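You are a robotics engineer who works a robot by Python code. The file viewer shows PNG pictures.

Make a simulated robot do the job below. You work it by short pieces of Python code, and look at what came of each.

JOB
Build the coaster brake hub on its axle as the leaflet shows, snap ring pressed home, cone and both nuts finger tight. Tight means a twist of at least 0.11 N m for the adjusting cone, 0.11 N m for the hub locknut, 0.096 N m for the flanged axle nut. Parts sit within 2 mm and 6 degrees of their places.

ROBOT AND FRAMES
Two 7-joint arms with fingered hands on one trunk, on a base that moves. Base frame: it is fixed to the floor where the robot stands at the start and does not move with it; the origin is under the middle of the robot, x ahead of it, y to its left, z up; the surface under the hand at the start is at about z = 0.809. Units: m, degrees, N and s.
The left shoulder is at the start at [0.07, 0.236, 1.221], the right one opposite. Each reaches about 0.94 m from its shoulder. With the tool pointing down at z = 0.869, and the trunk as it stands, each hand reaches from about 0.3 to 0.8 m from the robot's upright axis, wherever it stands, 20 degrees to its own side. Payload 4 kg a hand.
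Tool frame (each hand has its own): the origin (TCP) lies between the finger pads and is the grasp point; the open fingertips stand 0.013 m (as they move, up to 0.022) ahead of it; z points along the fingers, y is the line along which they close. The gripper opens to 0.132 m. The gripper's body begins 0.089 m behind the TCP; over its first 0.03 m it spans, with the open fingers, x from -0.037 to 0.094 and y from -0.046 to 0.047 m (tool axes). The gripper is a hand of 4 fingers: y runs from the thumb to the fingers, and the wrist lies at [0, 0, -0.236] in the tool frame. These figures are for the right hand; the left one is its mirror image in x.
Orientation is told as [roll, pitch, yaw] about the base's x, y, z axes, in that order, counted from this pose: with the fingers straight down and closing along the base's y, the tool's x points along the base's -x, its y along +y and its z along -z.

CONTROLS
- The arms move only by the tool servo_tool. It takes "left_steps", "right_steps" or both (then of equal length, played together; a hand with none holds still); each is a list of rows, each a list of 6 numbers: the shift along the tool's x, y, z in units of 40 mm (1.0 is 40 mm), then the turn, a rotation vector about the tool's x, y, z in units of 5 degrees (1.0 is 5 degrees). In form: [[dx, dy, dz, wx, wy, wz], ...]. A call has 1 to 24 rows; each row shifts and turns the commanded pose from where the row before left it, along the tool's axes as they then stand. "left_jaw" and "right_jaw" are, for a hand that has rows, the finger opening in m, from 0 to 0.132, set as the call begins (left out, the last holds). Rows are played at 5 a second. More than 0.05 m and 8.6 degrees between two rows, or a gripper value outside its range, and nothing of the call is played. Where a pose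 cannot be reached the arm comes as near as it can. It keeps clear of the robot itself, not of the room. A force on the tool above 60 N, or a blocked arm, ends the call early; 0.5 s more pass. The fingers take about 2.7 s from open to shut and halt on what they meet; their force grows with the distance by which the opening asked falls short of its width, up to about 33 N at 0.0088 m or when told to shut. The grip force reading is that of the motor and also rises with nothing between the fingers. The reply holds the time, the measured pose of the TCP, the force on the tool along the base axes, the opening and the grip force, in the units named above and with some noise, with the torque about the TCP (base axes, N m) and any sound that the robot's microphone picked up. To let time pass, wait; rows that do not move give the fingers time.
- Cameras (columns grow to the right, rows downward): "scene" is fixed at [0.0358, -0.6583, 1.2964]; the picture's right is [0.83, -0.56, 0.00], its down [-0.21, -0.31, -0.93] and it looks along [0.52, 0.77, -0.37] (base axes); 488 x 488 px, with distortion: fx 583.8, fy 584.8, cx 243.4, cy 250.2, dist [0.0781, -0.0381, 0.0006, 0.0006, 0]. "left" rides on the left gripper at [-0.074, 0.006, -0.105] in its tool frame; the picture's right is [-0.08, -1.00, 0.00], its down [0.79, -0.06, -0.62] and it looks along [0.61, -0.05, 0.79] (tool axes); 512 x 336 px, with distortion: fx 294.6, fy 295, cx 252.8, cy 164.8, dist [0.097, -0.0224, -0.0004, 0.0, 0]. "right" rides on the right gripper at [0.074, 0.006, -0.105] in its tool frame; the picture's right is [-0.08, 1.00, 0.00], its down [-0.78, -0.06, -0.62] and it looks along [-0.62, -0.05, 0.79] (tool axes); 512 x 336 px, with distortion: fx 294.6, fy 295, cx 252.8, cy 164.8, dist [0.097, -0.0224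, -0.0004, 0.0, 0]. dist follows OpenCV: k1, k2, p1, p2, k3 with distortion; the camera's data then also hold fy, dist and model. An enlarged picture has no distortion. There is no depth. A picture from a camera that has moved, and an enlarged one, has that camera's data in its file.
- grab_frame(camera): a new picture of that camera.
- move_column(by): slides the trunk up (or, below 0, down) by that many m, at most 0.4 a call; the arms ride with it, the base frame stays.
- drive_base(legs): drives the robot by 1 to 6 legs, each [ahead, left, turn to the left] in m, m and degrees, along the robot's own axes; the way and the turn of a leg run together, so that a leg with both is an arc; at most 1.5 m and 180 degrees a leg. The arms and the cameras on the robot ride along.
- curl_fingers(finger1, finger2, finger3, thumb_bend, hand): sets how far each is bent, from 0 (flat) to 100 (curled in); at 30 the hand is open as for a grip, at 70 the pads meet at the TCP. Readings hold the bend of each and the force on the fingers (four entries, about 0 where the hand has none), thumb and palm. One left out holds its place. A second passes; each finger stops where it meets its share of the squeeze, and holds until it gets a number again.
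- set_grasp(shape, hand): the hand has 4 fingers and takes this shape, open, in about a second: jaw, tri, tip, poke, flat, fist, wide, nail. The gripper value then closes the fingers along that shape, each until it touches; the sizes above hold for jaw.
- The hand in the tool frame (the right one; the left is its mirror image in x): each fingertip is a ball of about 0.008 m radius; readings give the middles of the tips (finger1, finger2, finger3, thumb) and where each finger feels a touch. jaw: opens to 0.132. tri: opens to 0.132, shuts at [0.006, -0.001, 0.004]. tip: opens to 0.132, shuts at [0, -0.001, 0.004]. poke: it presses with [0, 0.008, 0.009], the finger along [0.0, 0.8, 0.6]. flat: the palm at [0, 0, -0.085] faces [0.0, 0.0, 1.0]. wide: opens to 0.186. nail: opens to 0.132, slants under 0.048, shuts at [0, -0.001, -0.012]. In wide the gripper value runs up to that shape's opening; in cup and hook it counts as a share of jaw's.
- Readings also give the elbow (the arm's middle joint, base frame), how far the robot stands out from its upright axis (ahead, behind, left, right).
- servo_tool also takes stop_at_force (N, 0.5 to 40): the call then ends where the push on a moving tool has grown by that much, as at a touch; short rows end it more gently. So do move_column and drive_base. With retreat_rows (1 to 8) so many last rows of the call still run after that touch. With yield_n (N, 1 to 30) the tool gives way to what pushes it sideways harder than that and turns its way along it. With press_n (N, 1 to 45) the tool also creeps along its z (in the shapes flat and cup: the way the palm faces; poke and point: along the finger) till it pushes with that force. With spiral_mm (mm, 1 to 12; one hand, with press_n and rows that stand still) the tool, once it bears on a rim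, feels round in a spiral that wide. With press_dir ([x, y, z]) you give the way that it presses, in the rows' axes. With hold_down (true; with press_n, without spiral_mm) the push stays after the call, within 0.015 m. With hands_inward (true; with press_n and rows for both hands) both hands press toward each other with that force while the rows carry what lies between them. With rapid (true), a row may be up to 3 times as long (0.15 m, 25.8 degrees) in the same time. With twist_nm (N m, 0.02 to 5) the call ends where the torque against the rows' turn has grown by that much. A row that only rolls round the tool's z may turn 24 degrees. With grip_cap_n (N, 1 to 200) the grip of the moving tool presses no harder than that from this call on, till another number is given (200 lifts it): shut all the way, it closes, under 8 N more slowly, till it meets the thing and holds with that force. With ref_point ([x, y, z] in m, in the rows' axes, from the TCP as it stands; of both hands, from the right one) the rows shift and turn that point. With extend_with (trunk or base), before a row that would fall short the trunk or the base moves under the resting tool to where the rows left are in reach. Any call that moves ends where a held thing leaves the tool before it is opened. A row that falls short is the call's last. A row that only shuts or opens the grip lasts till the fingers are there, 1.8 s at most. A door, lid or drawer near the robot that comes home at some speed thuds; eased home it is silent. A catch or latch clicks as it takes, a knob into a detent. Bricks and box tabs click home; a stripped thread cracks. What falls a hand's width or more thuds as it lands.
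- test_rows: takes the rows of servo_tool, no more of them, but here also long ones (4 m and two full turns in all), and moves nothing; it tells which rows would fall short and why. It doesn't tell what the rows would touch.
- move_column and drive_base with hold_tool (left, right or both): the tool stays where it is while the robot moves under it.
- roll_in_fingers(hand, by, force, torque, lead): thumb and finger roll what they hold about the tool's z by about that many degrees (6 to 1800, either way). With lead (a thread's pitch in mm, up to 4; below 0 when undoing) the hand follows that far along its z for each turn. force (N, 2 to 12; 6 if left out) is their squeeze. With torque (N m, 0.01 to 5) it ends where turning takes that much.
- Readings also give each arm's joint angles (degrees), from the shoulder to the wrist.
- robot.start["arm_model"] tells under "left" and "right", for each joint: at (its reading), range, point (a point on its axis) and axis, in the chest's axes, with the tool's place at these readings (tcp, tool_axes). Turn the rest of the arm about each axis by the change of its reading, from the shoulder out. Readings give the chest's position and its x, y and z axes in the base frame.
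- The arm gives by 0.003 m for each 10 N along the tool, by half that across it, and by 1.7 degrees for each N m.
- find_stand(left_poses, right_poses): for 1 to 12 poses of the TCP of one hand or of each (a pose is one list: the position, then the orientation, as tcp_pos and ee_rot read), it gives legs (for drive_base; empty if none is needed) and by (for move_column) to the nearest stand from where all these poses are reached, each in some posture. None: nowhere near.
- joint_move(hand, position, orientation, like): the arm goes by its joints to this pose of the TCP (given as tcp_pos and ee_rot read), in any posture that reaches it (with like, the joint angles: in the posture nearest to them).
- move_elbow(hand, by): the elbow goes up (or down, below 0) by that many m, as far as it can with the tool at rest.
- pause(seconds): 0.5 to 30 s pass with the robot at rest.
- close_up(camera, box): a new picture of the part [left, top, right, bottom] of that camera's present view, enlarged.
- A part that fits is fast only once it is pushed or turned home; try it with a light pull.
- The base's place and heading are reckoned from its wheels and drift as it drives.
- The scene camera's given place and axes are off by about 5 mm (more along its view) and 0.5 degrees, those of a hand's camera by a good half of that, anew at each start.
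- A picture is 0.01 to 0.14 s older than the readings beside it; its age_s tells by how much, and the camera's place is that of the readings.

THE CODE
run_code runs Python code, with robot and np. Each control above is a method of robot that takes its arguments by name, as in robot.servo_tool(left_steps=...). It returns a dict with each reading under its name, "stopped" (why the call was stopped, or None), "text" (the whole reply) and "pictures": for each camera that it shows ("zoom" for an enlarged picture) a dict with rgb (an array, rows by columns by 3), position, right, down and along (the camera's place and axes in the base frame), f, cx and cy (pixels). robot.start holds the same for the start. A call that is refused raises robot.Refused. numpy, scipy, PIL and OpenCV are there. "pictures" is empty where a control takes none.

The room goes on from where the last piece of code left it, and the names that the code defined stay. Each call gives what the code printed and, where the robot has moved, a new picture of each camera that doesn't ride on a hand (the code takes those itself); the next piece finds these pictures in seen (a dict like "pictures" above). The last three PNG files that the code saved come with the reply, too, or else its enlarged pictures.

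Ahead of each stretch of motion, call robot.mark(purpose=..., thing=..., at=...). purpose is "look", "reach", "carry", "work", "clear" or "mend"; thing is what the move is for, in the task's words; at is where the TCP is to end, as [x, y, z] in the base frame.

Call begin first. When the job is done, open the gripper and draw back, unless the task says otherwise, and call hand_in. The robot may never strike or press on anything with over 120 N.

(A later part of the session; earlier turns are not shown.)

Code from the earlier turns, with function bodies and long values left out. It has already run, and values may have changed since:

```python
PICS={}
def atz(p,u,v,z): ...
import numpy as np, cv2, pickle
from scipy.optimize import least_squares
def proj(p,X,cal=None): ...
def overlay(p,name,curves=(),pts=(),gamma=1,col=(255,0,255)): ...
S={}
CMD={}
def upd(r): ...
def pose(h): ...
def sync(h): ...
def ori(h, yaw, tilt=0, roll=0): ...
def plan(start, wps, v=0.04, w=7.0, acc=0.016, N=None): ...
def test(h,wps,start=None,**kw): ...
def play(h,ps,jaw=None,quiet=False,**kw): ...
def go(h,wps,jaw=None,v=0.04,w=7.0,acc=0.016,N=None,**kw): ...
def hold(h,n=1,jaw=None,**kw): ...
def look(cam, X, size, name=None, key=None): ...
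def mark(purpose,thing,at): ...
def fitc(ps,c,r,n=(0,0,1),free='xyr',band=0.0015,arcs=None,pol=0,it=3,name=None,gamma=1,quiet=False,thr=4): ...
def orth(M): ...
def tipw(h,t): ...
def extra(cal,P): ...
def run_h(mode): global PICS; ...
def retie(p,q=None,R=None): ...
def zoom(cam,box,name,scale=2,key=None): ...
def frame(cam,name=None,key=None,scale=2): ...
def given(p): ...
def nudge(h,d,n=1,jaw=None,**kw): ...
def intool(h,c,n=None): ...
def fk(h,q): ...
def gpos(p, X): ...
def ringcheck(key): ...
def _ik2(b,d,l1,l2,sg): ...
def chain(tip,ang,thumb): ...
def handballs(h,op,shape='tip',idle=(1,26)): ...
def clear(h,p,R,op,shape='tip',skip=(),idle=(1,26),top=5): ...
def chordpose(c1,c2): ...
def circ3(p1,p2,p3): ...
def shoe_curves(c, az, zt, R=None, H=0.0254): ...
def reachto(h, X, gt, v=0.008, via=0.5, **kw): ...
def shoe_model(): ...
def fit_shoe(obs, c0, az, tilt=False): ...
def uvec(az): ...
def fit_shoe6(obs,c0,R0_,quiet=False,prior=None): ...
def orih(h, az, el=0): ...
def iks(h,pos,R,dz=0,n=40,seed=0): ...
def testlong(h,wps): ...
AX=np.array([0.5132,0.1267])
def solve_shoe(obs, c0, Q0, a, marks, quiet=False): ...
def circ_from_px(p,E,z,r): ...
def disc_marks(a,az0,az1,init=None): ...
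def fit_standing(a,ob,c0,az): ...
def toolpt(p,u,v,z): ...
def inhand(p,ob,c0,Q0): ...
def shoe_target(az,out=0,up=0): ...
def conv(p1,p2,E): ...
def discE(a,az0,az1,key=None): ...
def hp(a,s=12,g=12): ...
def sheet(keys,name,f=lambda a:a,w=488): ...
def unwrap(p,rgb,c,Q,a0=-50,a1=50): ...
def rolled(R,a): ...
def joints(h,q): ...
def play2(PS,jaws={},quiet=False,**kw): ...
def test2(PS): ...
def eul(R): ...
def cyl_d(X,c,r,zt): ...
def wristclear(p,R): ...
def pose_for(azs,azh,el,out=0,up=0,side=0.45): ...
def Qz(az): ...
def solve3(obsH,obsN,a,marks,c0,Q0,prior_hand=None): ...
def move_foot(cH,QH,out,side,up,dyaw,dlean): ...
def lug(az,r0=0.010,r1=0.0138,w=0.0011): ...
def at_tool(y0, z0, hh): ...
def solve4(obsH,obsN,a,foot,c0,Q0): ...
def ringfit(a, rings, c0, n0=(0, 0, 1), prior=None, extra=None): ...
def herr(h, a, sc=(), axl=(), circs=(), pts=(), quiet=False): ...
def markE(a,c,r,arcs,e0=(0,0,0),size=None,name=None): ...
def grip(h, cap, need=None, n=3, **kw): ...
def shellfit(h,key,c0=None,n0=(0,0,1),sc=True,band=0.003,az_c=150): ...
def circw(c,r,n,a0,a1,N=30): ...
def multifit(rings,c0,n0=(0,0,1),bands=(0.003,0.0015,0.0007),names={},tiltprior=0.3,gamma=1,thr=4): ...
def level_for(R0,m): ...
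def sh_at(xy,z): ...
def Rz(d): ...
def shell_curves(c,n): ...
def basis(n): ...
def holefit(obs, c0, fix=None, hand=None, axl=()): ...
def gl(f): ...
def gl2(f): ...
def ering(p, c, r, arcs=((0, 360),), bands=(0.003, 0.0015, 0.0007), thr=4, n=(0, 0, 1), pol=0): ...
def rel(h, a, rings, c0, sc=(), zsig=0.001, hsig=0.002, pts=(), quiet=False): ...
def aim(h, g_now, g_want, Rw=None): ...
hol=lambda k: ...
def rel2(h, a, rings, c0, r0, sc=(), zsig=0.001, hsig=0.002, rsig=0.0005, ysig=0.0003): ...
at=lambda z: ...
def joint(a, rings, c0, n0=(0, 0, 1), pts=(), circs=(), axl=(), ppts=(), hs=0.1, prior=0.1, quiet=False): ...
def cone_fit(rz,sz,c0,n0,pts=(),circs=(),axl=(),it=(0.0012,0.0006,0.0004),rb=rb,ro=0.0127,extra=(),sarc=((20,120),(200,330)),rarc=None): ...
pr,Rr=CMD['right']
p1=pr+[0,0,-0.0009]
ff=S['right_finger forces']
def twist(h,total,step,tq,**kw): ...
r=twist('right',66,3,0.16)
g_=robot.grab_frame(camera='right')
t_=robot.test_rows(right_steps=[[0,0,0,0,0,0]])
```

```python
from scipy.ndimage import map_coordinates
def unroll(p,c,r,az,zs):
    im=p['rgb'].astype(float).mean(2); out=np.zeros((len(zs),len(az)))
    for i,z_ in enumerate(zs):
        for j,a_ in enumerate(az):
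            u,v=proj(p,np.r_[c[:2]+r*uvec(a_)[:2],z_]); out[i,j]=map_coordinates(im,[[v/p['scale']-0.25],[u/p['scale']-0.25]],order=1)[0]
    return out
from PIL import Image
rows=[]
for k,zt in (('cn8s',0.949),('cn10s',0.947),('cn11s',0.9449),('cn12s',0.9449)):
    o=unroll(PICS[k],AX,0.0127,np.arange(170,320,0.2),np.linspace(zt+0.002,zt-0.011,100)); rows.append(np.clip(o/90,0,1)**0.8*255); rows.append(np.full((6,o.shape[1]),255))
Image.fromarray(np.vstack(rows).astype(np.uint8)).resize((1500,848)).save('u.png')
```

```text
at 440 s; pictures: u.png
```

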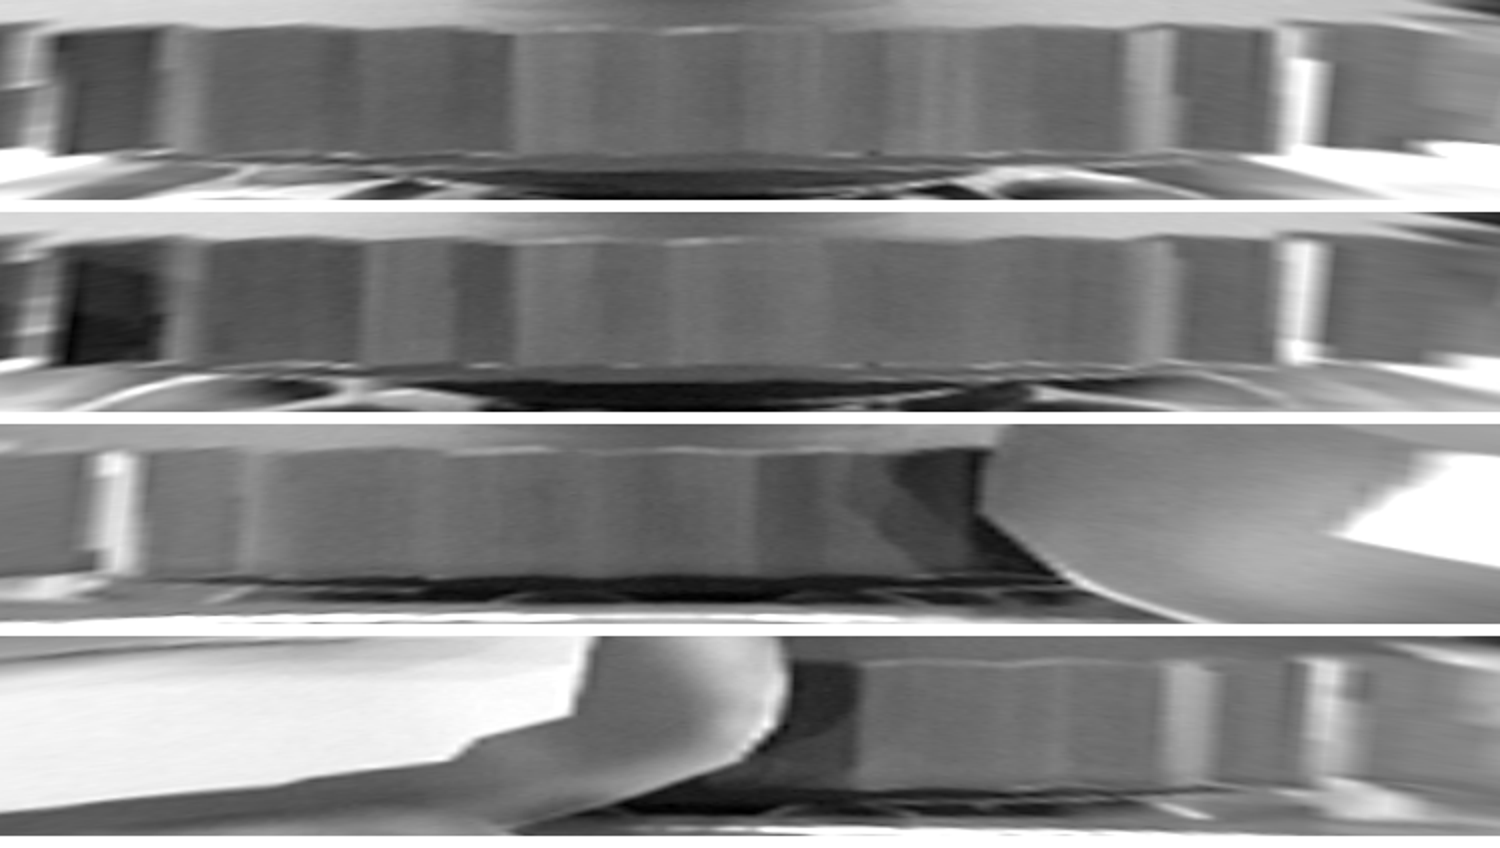

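```python
r=twist('right',26,2,0.05,grip_cap_n=20); print(r['stopped'],S['right_moment'],S.get('heard'))
ms=[S['right_moment'][2]]
for i in range(3): upd(robot.pause(seconds=0.5)); ms.append(S['right_moment'][2])
print(ms,S.get('heard'))
rz=look('right',np.r_[AX,0.945],0.075,'rz.png','cn13z'); sz=look('scene',np.r_[AX,0.958],0.07,None,'cn13s')
rows=[]
for k,zt in (('cn11s',0.9449),('cn12s',0.9449),('cn13s',0.9449)):
    o=unroll(PICS[k],AX,0.0127,np.arange(170,320,0.2),np.linspace(zt+0.002,zt-0.011,100)); rows.append(np.clip(o/90,0,1)**0.8*255); rows.append(np.full((6,o.shape[1]),255))
Image.fromarray(np.vstack(rows).astype(np.uint8)).resize((1500,636)).save('u.png')
```

```text
t=441.2 right pos [0.5138, 0.1257, 0.9492] rot [-0.6, -0.9, -59.8] F [-0.9, 1.1, 1.1] M [-0.03, 0.0, 0.11] open 0.022 grip 20.4 ff [0.0, 18.5, 0.0, 0.1, 18.4, 0.0] stopped stopped in row 3 (right hand): the torque grew by the amount asked; the commanded pose is now the measured one
   tips [[0.0233, 0.0783, 0.0039], [-0.0008, 0.017, 0.0047], [-0.0231, 0.0766, 0.0033], [0.0003, -0.02, 0.0026]] bend [27.0, 65.0, 27.0, 64.0] q [108.4, -13.0, -109.8, 70.7, -74.1, 24.5, 143.6]
   meas-cmd mm [0. 0. 0.] deg [0. 0. 0.]
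    ["right joints allow a turn about the tool's z of: [30.0, -130.0]", 'stopped in row 3 (right hand): the torque grew by the amount asked; the commanded pose is now the measured one']
stopped in row 3 (right hand): the torque grew by the amount asked; the commanded pose is now the measured one [-0.03, 0.0, 0.11] None
[0.11, 0.12, 0.09, 0.1] None
at 443 s; pictures: scene, rz.png, u.png
```

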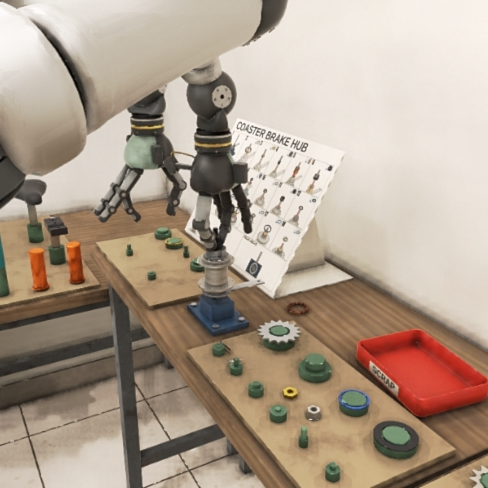

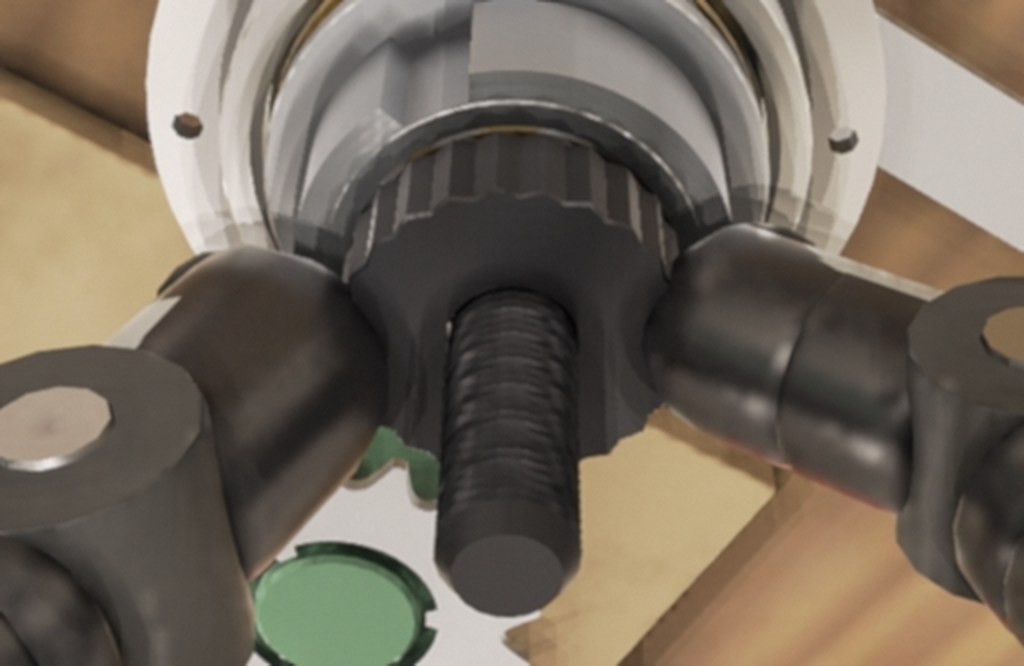

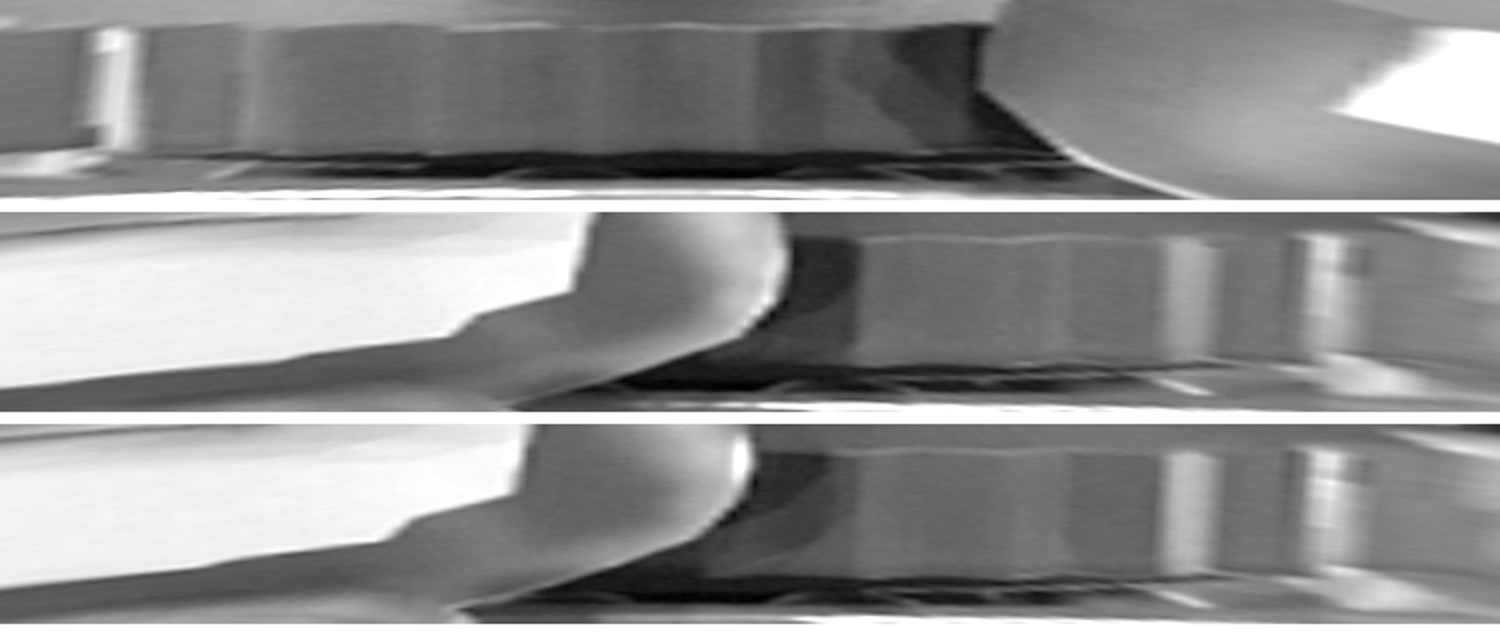

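```python
r=twist('right',24,2,0.10,grip_cap_n=27); print(r['stopped'],S['right_moment'],S.get('heard'))
ms=[S['right_moment'][2]]
for i in range(2): upd(robot.pause(seconds=0.5)); ms.append(S['right_moment'][2])
print(ms,S.get('heard'))
rz=look('right',np.r_[AX,0.945],0.075,'rz.png','cn14z'); sz=look('scene',np.r_[AX,0.958],0.07,None,'cn14s')
def strip(keys,r=0.0127,dz=0.011,g=90):
    rows=[]
    for k,zt in keys:
        o=unroll(PICS[k],AX,r,np.arange(170,320,0.2),np.linspace(zt+0.002,zt-dz,100)); rows.append(np.clip(o/g,0,1)**0.8*255); rows.append(np.full((6,o.shape[1]),255))
    Image.fromarray(np.vstack(rows).astype(np.uint8)).resize((1500,212*len(keys))).save('u.png')
strip((('cn12s',0.9449),('cn13s',0.9449),('cn14s',0.9449)))
```

```text
t=444.4 right pos [0.5166, 0.124, 0.9542] rot [-0.2, -1.2, -69.4] F [0.6, 0.0, 1.9] M [-0.03, 0.04, -0.02] open 0.0173 grip 27.0 ff [0.1, 21.8, 0.0, 0.1, 25.6, 0.0] stopped stopped in row 6 (right hand): the torque grew by the amount asked; the commanded pose is now the measured one
   tips [[0.0233, 0.0783, 0.0039], [-0.0003, 0.0123, 0.0033], [-0.0231, 0.0766, 0.0033], [0.0002, -0.0121, 0.0013]] bend [27.0, 69.0, 27.0, 65.0] q [109.5, -13.2, -110.8, 70.6, -73.3, 25.7, 153.4]
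   meas-cmd mm [0. 0. 0.] deg [0. 0. 0.]
    ["right joints allow a turn about the tool's z of: [20.0, -130.0]", 'stopped in row 6 (right hand): the torque grew by the amount asked; the commanded pose is now the measured one']
stopped in row 6 (right hand): the torque grew by the amount asked; the commanded pose is now the measured one [-0.03, 0.04, -0.02] None
[-0.02, -0.01, 0.01] None
at 445 s; pictures: scene, rz.png, u.png
```

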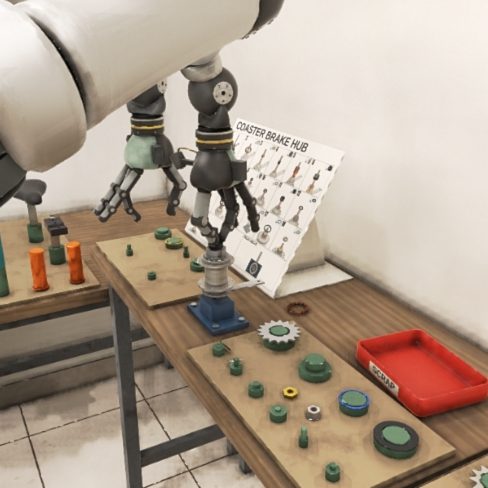

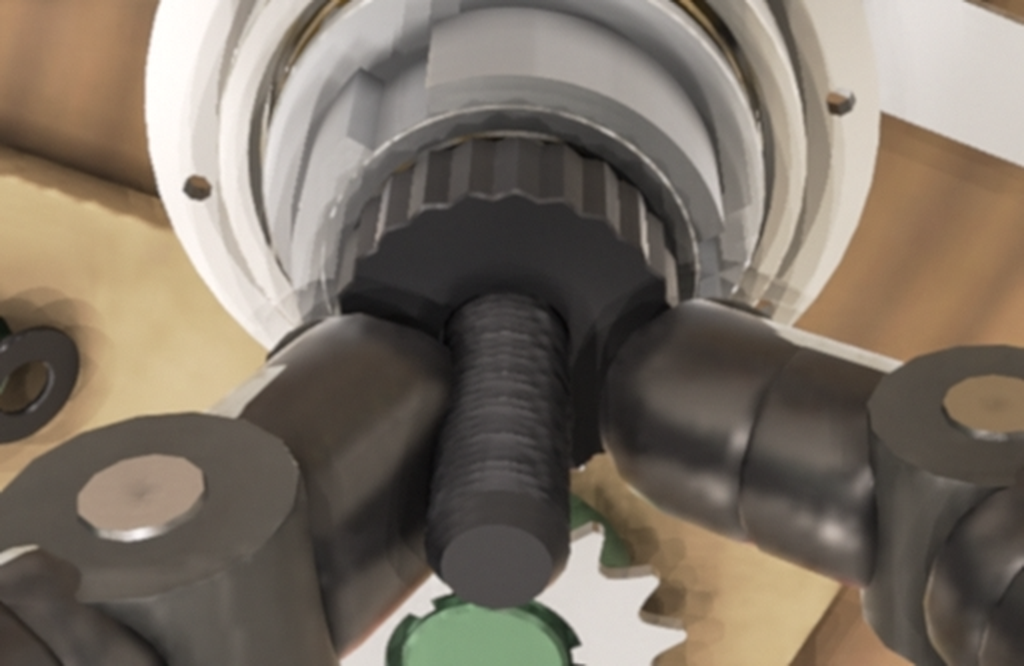

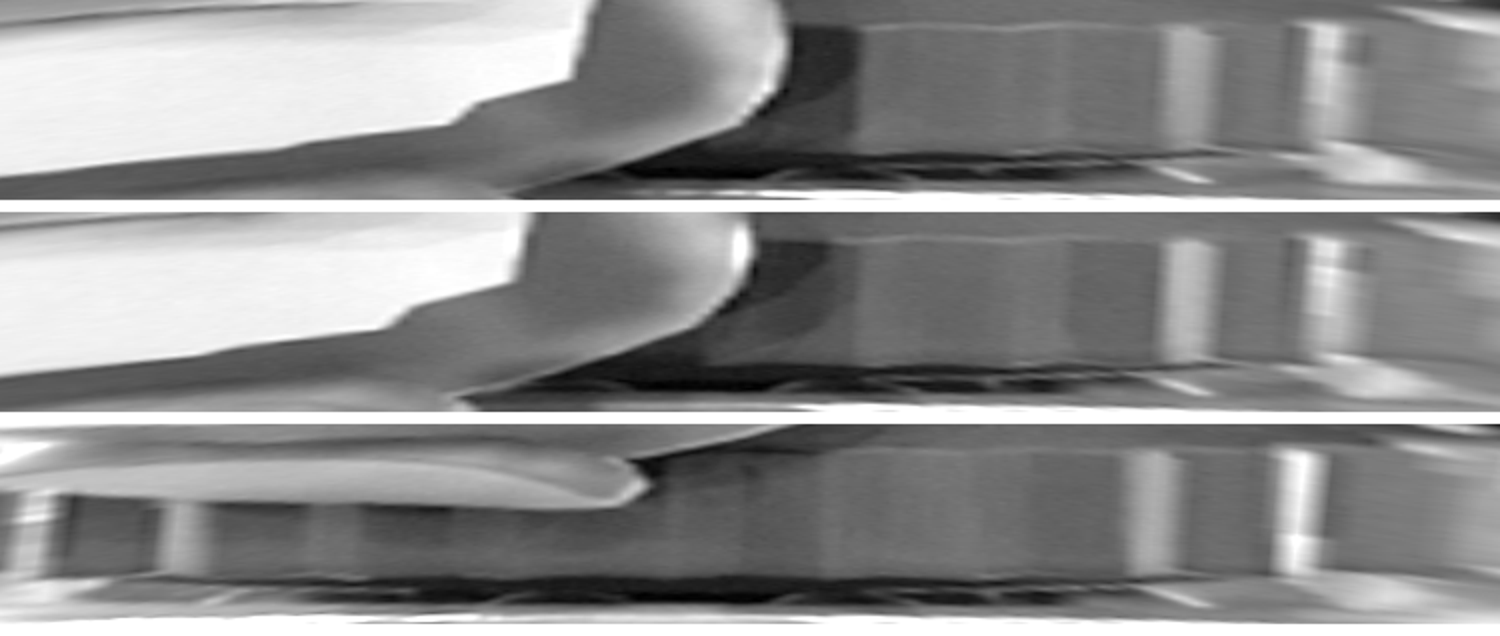

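```python
mark('clear','adjusting cone',CMD['right'][0]+[0,0,0.03])
hold('right',1,jaw=0.036,grip_cap_n=6)
BW=np.array([0.459,0.012,0.817])
a=look('right',BW,0.05,'rz.png','bw_r'); z=look('scene',BW-[0.004,0,0],0.05,'z.png','bw_s'); l=look('left',BW,0.07,'lz.png','bw_l')
```

```text
t=446.7 right pos [0.5165, 0.1245, 0.9526] rot [-0.1, -1.1, -69.4] F [-0.9, -0.6, -0.7] M [-0.02, 0.0, -0.02] open 0.0356 grip 0.1 ff [0.0, 0.1, 0.1, 0.1, 0.0, 0.0] stopped None
   tips [[0.0231, 0.1033, -0.0134], [0.0, 0.0265, 0.0059], [-0.0233, 0.1006, -0.011], [-0.0005, -0.0281, 0.004]] bend [0.0, 59.0, 3.0, 59.0] q [109.4, -13.1, -110.7, 71.0, -73.2, 25.3, 153.6]
   meas-cmd mm [-0.1  0.5 -1.6] deg [ 0.13 -0.06  0.  ]
    ["right joints allow a turn about the tool's z of: [20.0, -130.0]"]
at 447 s; pictures: scene, rz.png, z.png, lz.png
```

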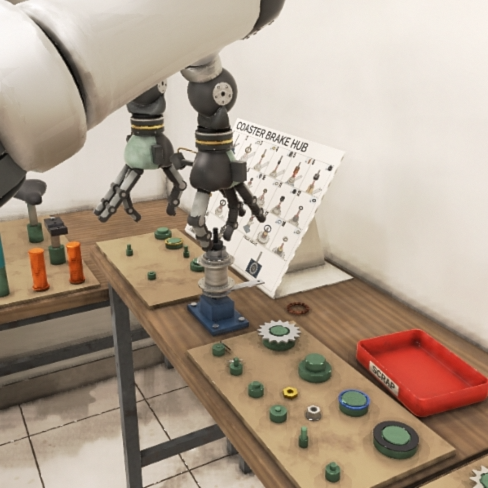

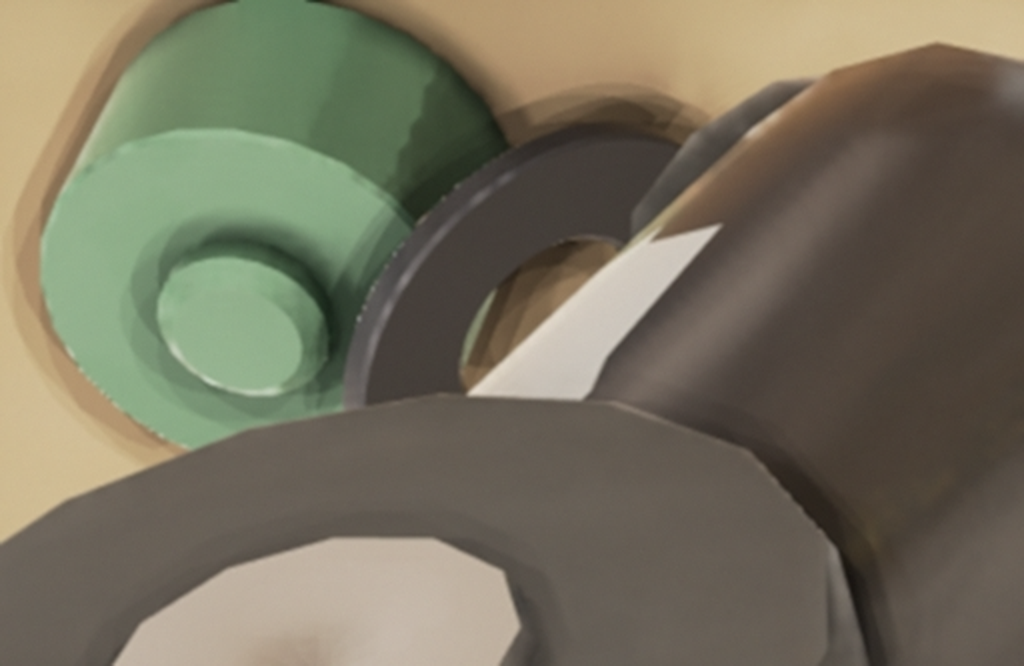

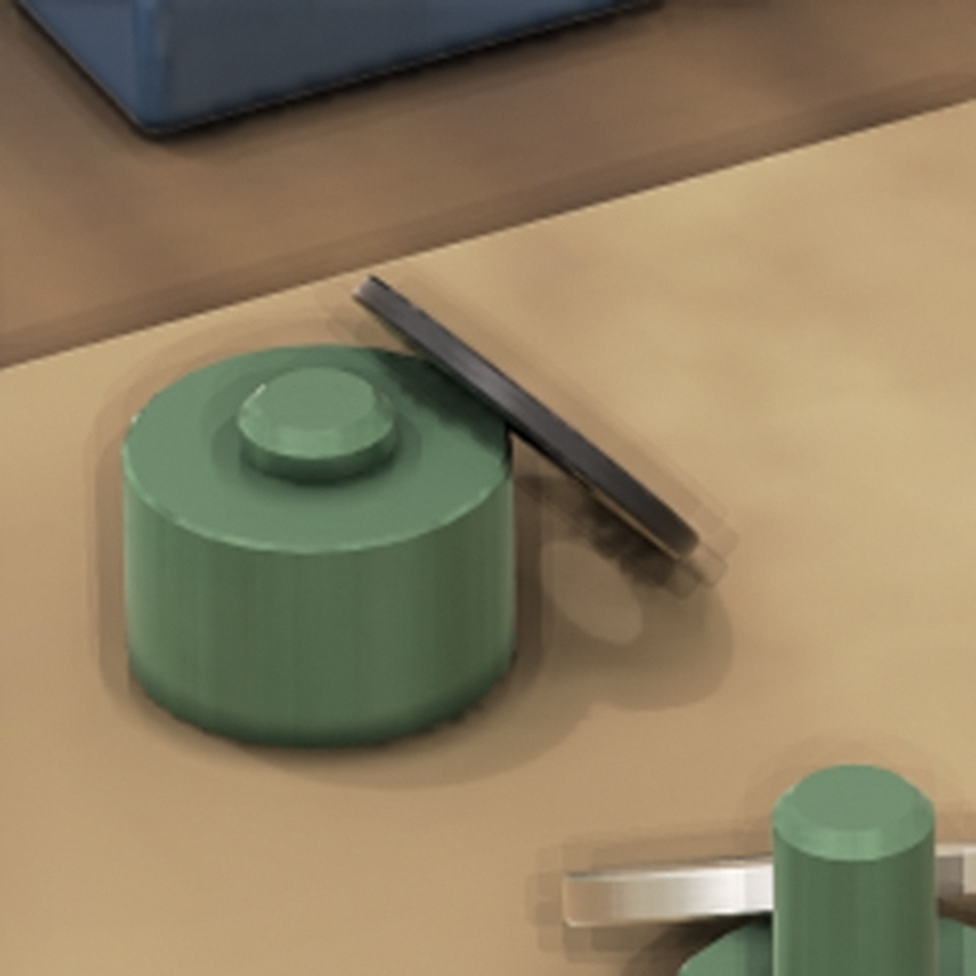

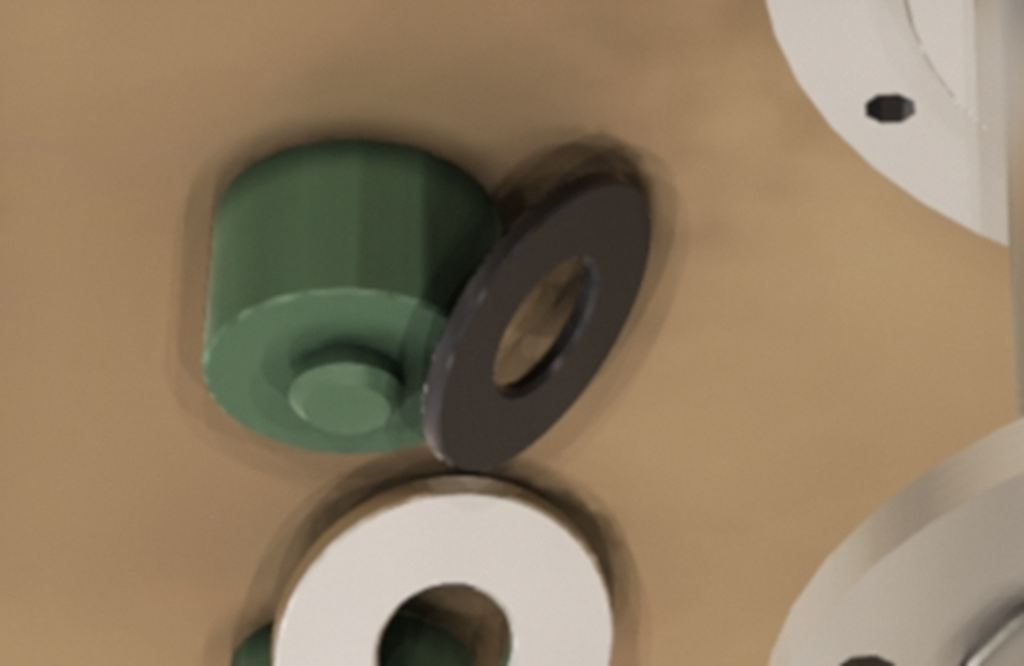

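```python
l=PICS['bw_l']; z=PICS['bw_s']; a=PICS['bw_r']
SW=np.array([0.449,-0.034,0.819]); l2=look('left',SW,0.07,'lz.png','sw_l'); z2=look('scene',SW-[0.004,0.004,0],0.05,'z.png','sw_s')
def washfit(obs,c0,n0,ro,ri,th,hands=()):
    # obs=(pic,pixels,'o'/'i',0 top/1 bottom); ends=(pic, kind)
    def un(x):
        n=np.array(n0,float)+[x[3],x[4],0]; return np.array(c0)+x[:3]/1000,n/np.linalg.norm(n),ro+x[5]/1000,ri+x[6]/1000,th+x[7]/1000
    def f(x):
        c,n,Ro,Ri,T_=un(x); r=[]
        for k,p in enumerate(hands): p['dp']=np.r_[0,0,0,x[8+3*k:11+3*k]/1000]
        for p,px,w,b in obs:
            C=circw(c-n*T_*b,Ro if w=='o' else Ri,n,0,360,360); P=np.array([proj(p,X) for X in C]); s=np.linalg.norm(c-p['position'])/(p['f']*p['scale'])*1000
            for u in np.array(px,float):
                A=P[:-1];B=P[1:];D=B-A; t=np.clip(((u-A)*D).sum(1)/np.maximum((D*D).sum(1),1e-9),0,1); r.append(np.linalg.norm(A+t[:,None]*D-u,axis=1).min()*s)
        low=c[2]-n[2]*T_-Ro*np.hypot(n[0],n[1]); r.append((low-0.8103)*1000*0.3)
        return np.r_[r,x[8:]*0.08,x[5:8]*0.05]
    s=least_squares(f,np.zeros(8+3*len(hands)),diff_step=None,x_scale=[1,1,1,.1,.1]+[1]*(3+3*len(hands))); f(s.x); c,n,Ro,Ri,T_=un(s.x)
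    print('c',c.round(4),'n',n.round(3),'tilt %.1f az %.1f'%(np.degrees(np.arccos(n[2])),np.degrees(np.arctan2(n[1],n[0]))),'Ro,Ri,T',np.round([Ro*1000,Ri*1000,T_*1000],2),'hand',s.x[8:].round(1),'max',np.abs(s.fun).max().round(2)); return c,n,Ro,Ri,T_
ob=[(l,[(650,230),(640,290),(600,360),(540,430),(500,462),(465,468),(440,430),(447,375),(480,305),(540,230),(610,183)],'o',0),
    (l,[(598,280),(585,325),(545,378),(512,398),(494,375),(507,330),(545,280),(582,257)],'i',0),
    (z,[(372,276),(540,405),(698,540)],'o',0),(z,[(353,295),(515,432),(682,560)],'o',1),
    (a,[(366,400),(385,310),(440,230),(520,165),(610,135)],'o',0),(a,[(460,370),(480,305),(530,255),(590,235)],'i',0)]
bw=washfit(ob,BW,(0.68,0.1,0.72),0.011,0.0049,0.0015,hands=[l,a])
c,n,Ro,Ri,T_=bw; cv=[circw(c,Ro,n,0,360,48),circw(c,Ri,n,0,360,36),circw(c-n*T_,Ro,n,0,360,48)]
overlay(l,'o1.png',cv); print('peg',atz(z,318,447,0.8223),atz(l,352,370,0.8223))
```

```text
c [0.46   0.0151 0.8192] n [0.76 0.01 0.65] tilt 49.5 az 0.8 Ro,Ri,T [10.75  5.23  1.42] hand [-1.5  0.1  0.9 -1.4  0.3  0.3] max 0.23
peg [0.4461 0.0136 0.8223] [0.4468 0.0156 0.8223]
at 447 s; pictures: lz.png, z.png, o1.png
```

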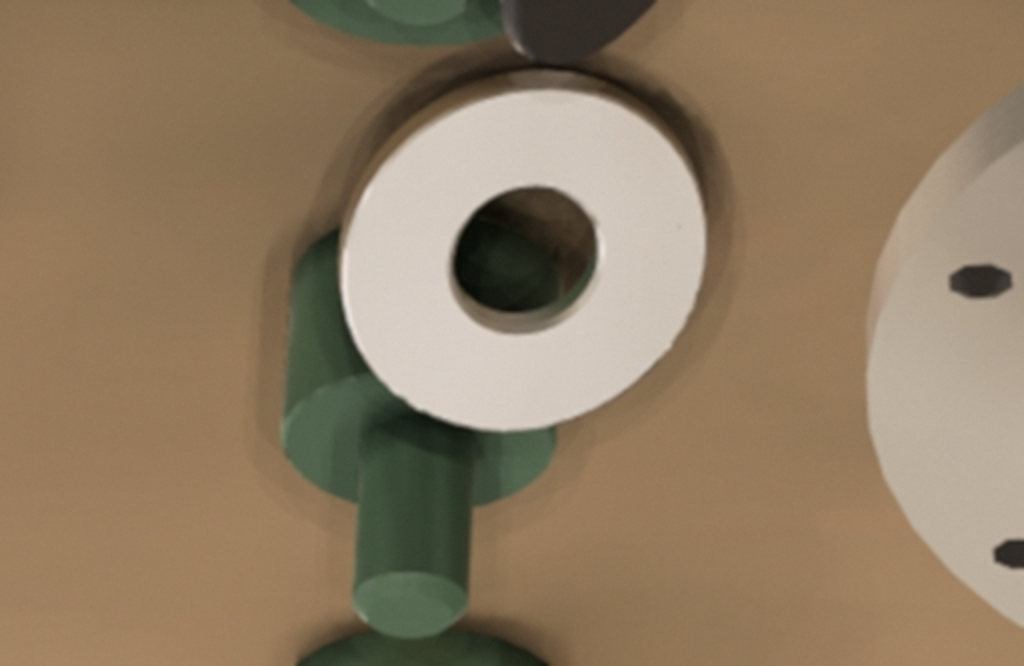

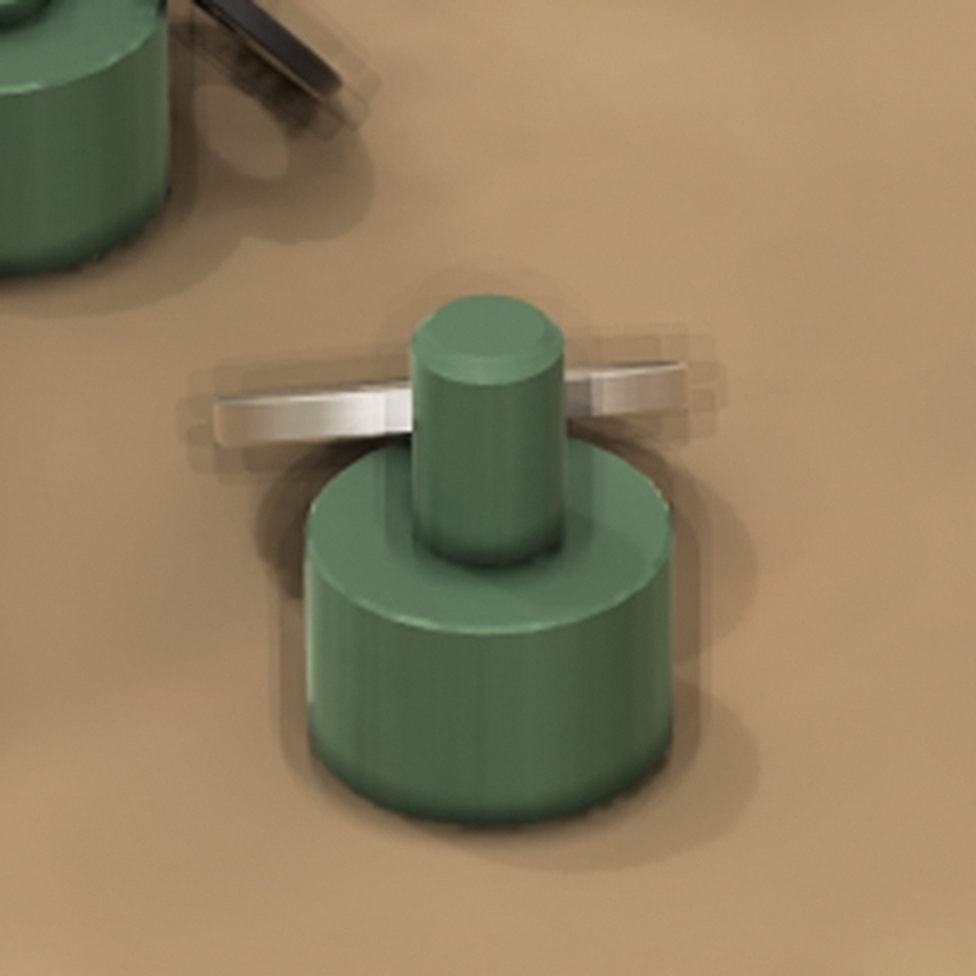

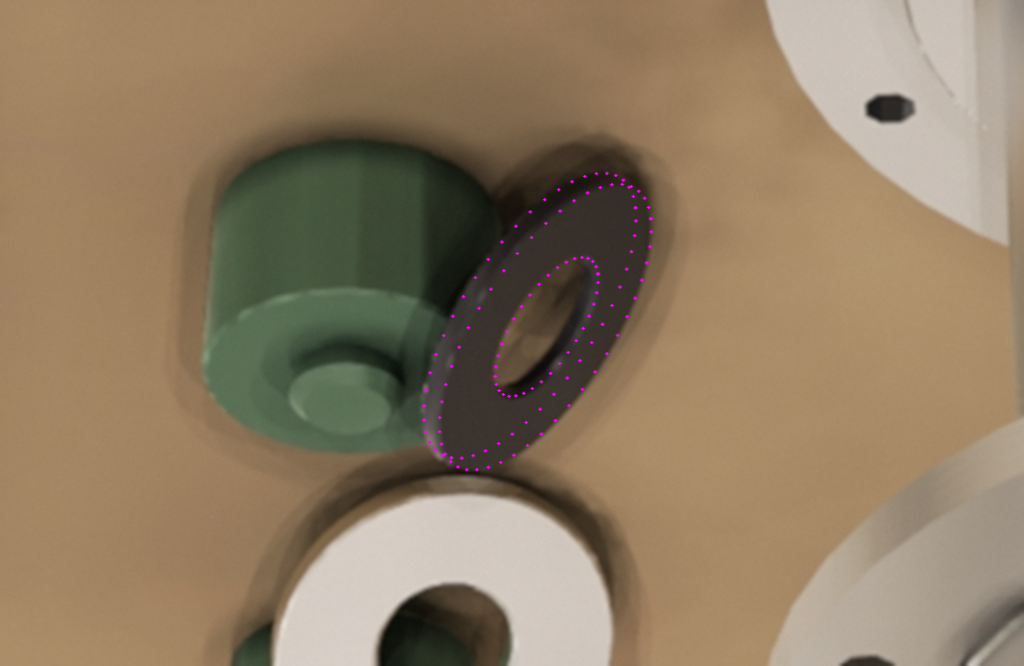

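```python
cB,nB,RoB,RiB,TB=bw; BWc=cB-nB*TB/2
RP=ori('left',181); mB=RP.T@nB; print(mB)
for yaw in (90,110,130,150):
    Ra_=level_for(ori('left',yaw),mB); print(yaw,(-Ra_[:,2]).round(2),[iks('left',np.r_[AX,z_],Ra_,n=4) for z_ in (0.98,0.955)])
print(iks('left',BWc+[0,0,0.006],RP,n=4))
z0=PICS['sr0s']; print([atz(z0,*p_,0.8165) for p_ in ((885,632),(960,650),(970,700),(905,725),(835,710),(822,665))])
```

```text
[ 0.7601  0.0033 -0.6497]
90 [0.   0.76 0.65] [[([92.0, 61.0, -98.0, 108.0, -44.0, 31.0, -32.0], 36.0)], [([91.0, 60.0, -101.0, 107.0, -41.0, 30.0, -34.0], 37.0)]]
110 [-0.26  0.72  0.65] [[([88.0, 68.0, -95.0, 121.0, -37.0, 11.0, -14.0], 23.0)], [([89.0, 68.0, -101.0, 120.0, -33.0, 10.0, -16.0], 24.0)]]
130 [-0.49  0.58  0.65] [[([76.0, 70.0, -82.0, 132.0, -39.0, -13.0, 2.0], 12.0)], [([67.0, 70.0, -76.0, 131.0, -38.0, -15.0, -2.0], 13.0), ([106.0, 67.0, -124.0, 131.0, -22.0, -13.0, 2.0], 13.0)]]
150 [-0.66  0.38  0.65] [[([93.0, 63.0, -101.0, 139.0, -42.0, -37.0, 30.0], 5.0)], [([90.0, 63.0, -104.0, 138.0, -35.0, -39.0, 23.0], 6.0)]]
[([100.0, 9.0, -118.0, 101.0, -63.0, 5.0, 92.0], 21.0)]
[array([ 0.477 , -0.1236,  0.8165]), array([ 0.483 , -0.1327,  0.8165]), array([ 0.4769, -0.1425,  0.8165]), array([ 0.466 , -0.1419,  0.8165]), array([ 0.4602, -0.1339,  0.8165]), array([ 0.4651, -0.1247,  0.8165])]
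at 447 s; pictures: none, as the robot has not moved
```

```python
pr,Rr=CMD['right']
Wr=[(pr+[0,0,0.042],ori('right',-66),0.012),(np.array([0.515,0.03,0.985]),ori('right',-35),0.04),(np.array([0.515,-0.215,0.915]),ori('right',75))]
t=test('right',Wr,w=8.3)
pl,Rl=CMD['left']
Wl=[(np.array([0.44,0.19,0.985]),ori('left',125),0.04),(np.array([0.44,0.05,0.965]),ori('left',172),0.03),(BWc+[-0.002,0,0.06],RP,0.015),(BWc+[-0.001,0,0.036],RP)]
t2=test('left',Wl,w=8.3)
ps=plan(CMD['left'],Wl,w=8.3); print(len(ps),len(plan(CMD['right'],Wr,w=8.3)))
# nearest approach of the left hand's knuckles and tips to the stack
P_=[(0,-0.03,0.004,0.0095),(0,-0.05,-0.03,0.014),(0,-0.065,-0.06,0.016),(0,0.026,0.005,0.008),(0,0.05,-0.03,0.013),(0.023,0.10,-0.012,0.009),(-0.023,0.10,-0.012,0.009),(0.04,0,-0.11,0.025),(0,0,-0.12,0.047)]
def dstack(X):
    rr=np.linalg.norm(X[:2]-AX); return min(np.hypot(max(rr-r_,0),max(X[2]-z_,0)) for r_,z_ in ((0.0047,0.9702),(0.013,0.945),(0.018,0.9351),(0.032,0.92)))
print([round(min(dstack(p_+R_@np.array(g_[:3]))-g_[3] for g_ in P_)*1000) for p_,R_ in ps])
```

```text
every row is in reach
right fingertips at the last pose, as now bent (base frame): [[0.409, -0.21, 0.926], [0.489, -0.207, 0.907], [0.423, -0.166, 0.924], [0.542, -0.222, 0.909]]
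left hand would fall short: row 6, 7, 8, 9, 10, 11, 12, 13, 14, 15, 16, 17, 18 (row 6: the arm would meet the other arm; short by 0.01 m and 3.0 degrees; the last pose is in reach with the trunk moved by 0.1 m; with extend_with the robot looks for a place from which the rows are in reach)
left fingertips at the last pose, as now bent (base frame): [[0.436, -0.082, 0.864], [0.458, -0.016, 0.85], [0.482, -0.084, 0.865], [0.458, 0.052, 0.852]]
18 22
[135, 125, 110, 96, 86, 78, 70, 58, 48, 43, 46, 50, 49, 41, 34, 30, 25, 25]
at 447 s; pictures: scene
```

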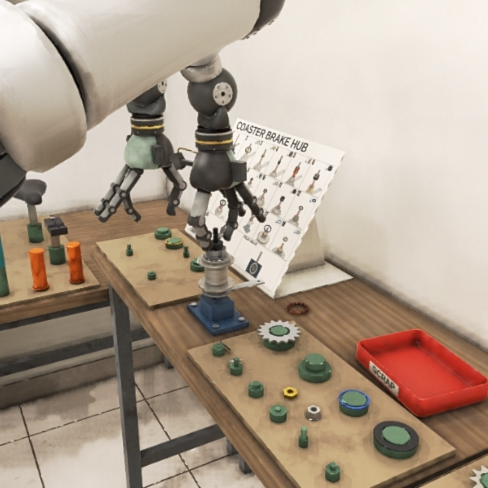

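```python
mark('clear','adjusting cone',[0.515,-0.215,0.915])
go('right',Wr,w=8.3)
look('scene',np.r_[AX,0.945],0.08,'z0.png','cone_done')
t2=test('left',Wl,w=8.3)
if 'every row' in t2['text']:
    mark('reach','black washer',BWc+[0,0,0.006])
    go('left',Wl,w=8.3,jaw=0.031)
    lz=look('left',BWc+[0,0,0.008],0.075,'lz.png','bw1z'); sz=look('scene',BWc+[0,0,0.015],0.09,'z.png','bw1s')
```

```text
t=452.1 right pos [0.5156, -0.2148, 0.9136] rot [0.1, -0.2, 74.8] F [-0.2, -0.8, -0.6] M [0.0, 0.01, -0.01] open 0.0351 grip 0.0 ff [0.0, 0.0, 0.0, 0.1, 0.1, 0.1] stopped None
   tips [[0.0224, 0.1031, -0.0118], [0.0001, 0.0256, 0.0064], [-0.023, 0.1032, -0.0126], [-0.0005, -0.0281, 0.004]] bend [0.0, 59.0, 1.0, 59.0] q [115.6, 36.5, -126.2, 107.4, -64.6, 13.6, -7.3]
   meas-cmd mm [ 0.6  0.2 -1.4] deg [ 0.22  0.04 -0.2 ]
    ["right joints allow a turn about the tool's z of: [180.0, -170.0]"]
every row is in reach
left fingertips at the last pose, as now bent (base frame): [[0.436, -0.082, 0.864], [0.458, -0.016, 0.85], [0.482, -0.084, 0.865], [0.458, 0.052, 0.852]]
t=456.1 left pos [0.4582, 0.0171, 0.8554] rot [-0.1, 0.2, -179.1] F [0.6, -0.3, 0.5] M [-0.01, -0.02, 0.0] open 0.0307 grip 0.1 ff [0.0, 0.0, 0.0, 0.0, 0.0, 0.0] stopped None
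   tips [[-0.0226, 0.1018, -0.012], [0.0006, 0.0229, 0.0052], [0.0226, 0.1027, -0.0125], [-0.0004, -0.0247, 0.0036]] bend [1.0, 61.0, 1.0, 61.0] q [102.1, 10.8, -115.4, 104.6, -64.8, 5.3, 93.4]
   meas-cmd mm [-0.2  2.   0.7] deg [ 0.1 -0.2 -0.1]
    ["left joints allow a turn about the tool's z of: [280.0, -80.0]"]
at 456 s; pictures: scene, z0.png, lz.png, z.png
```

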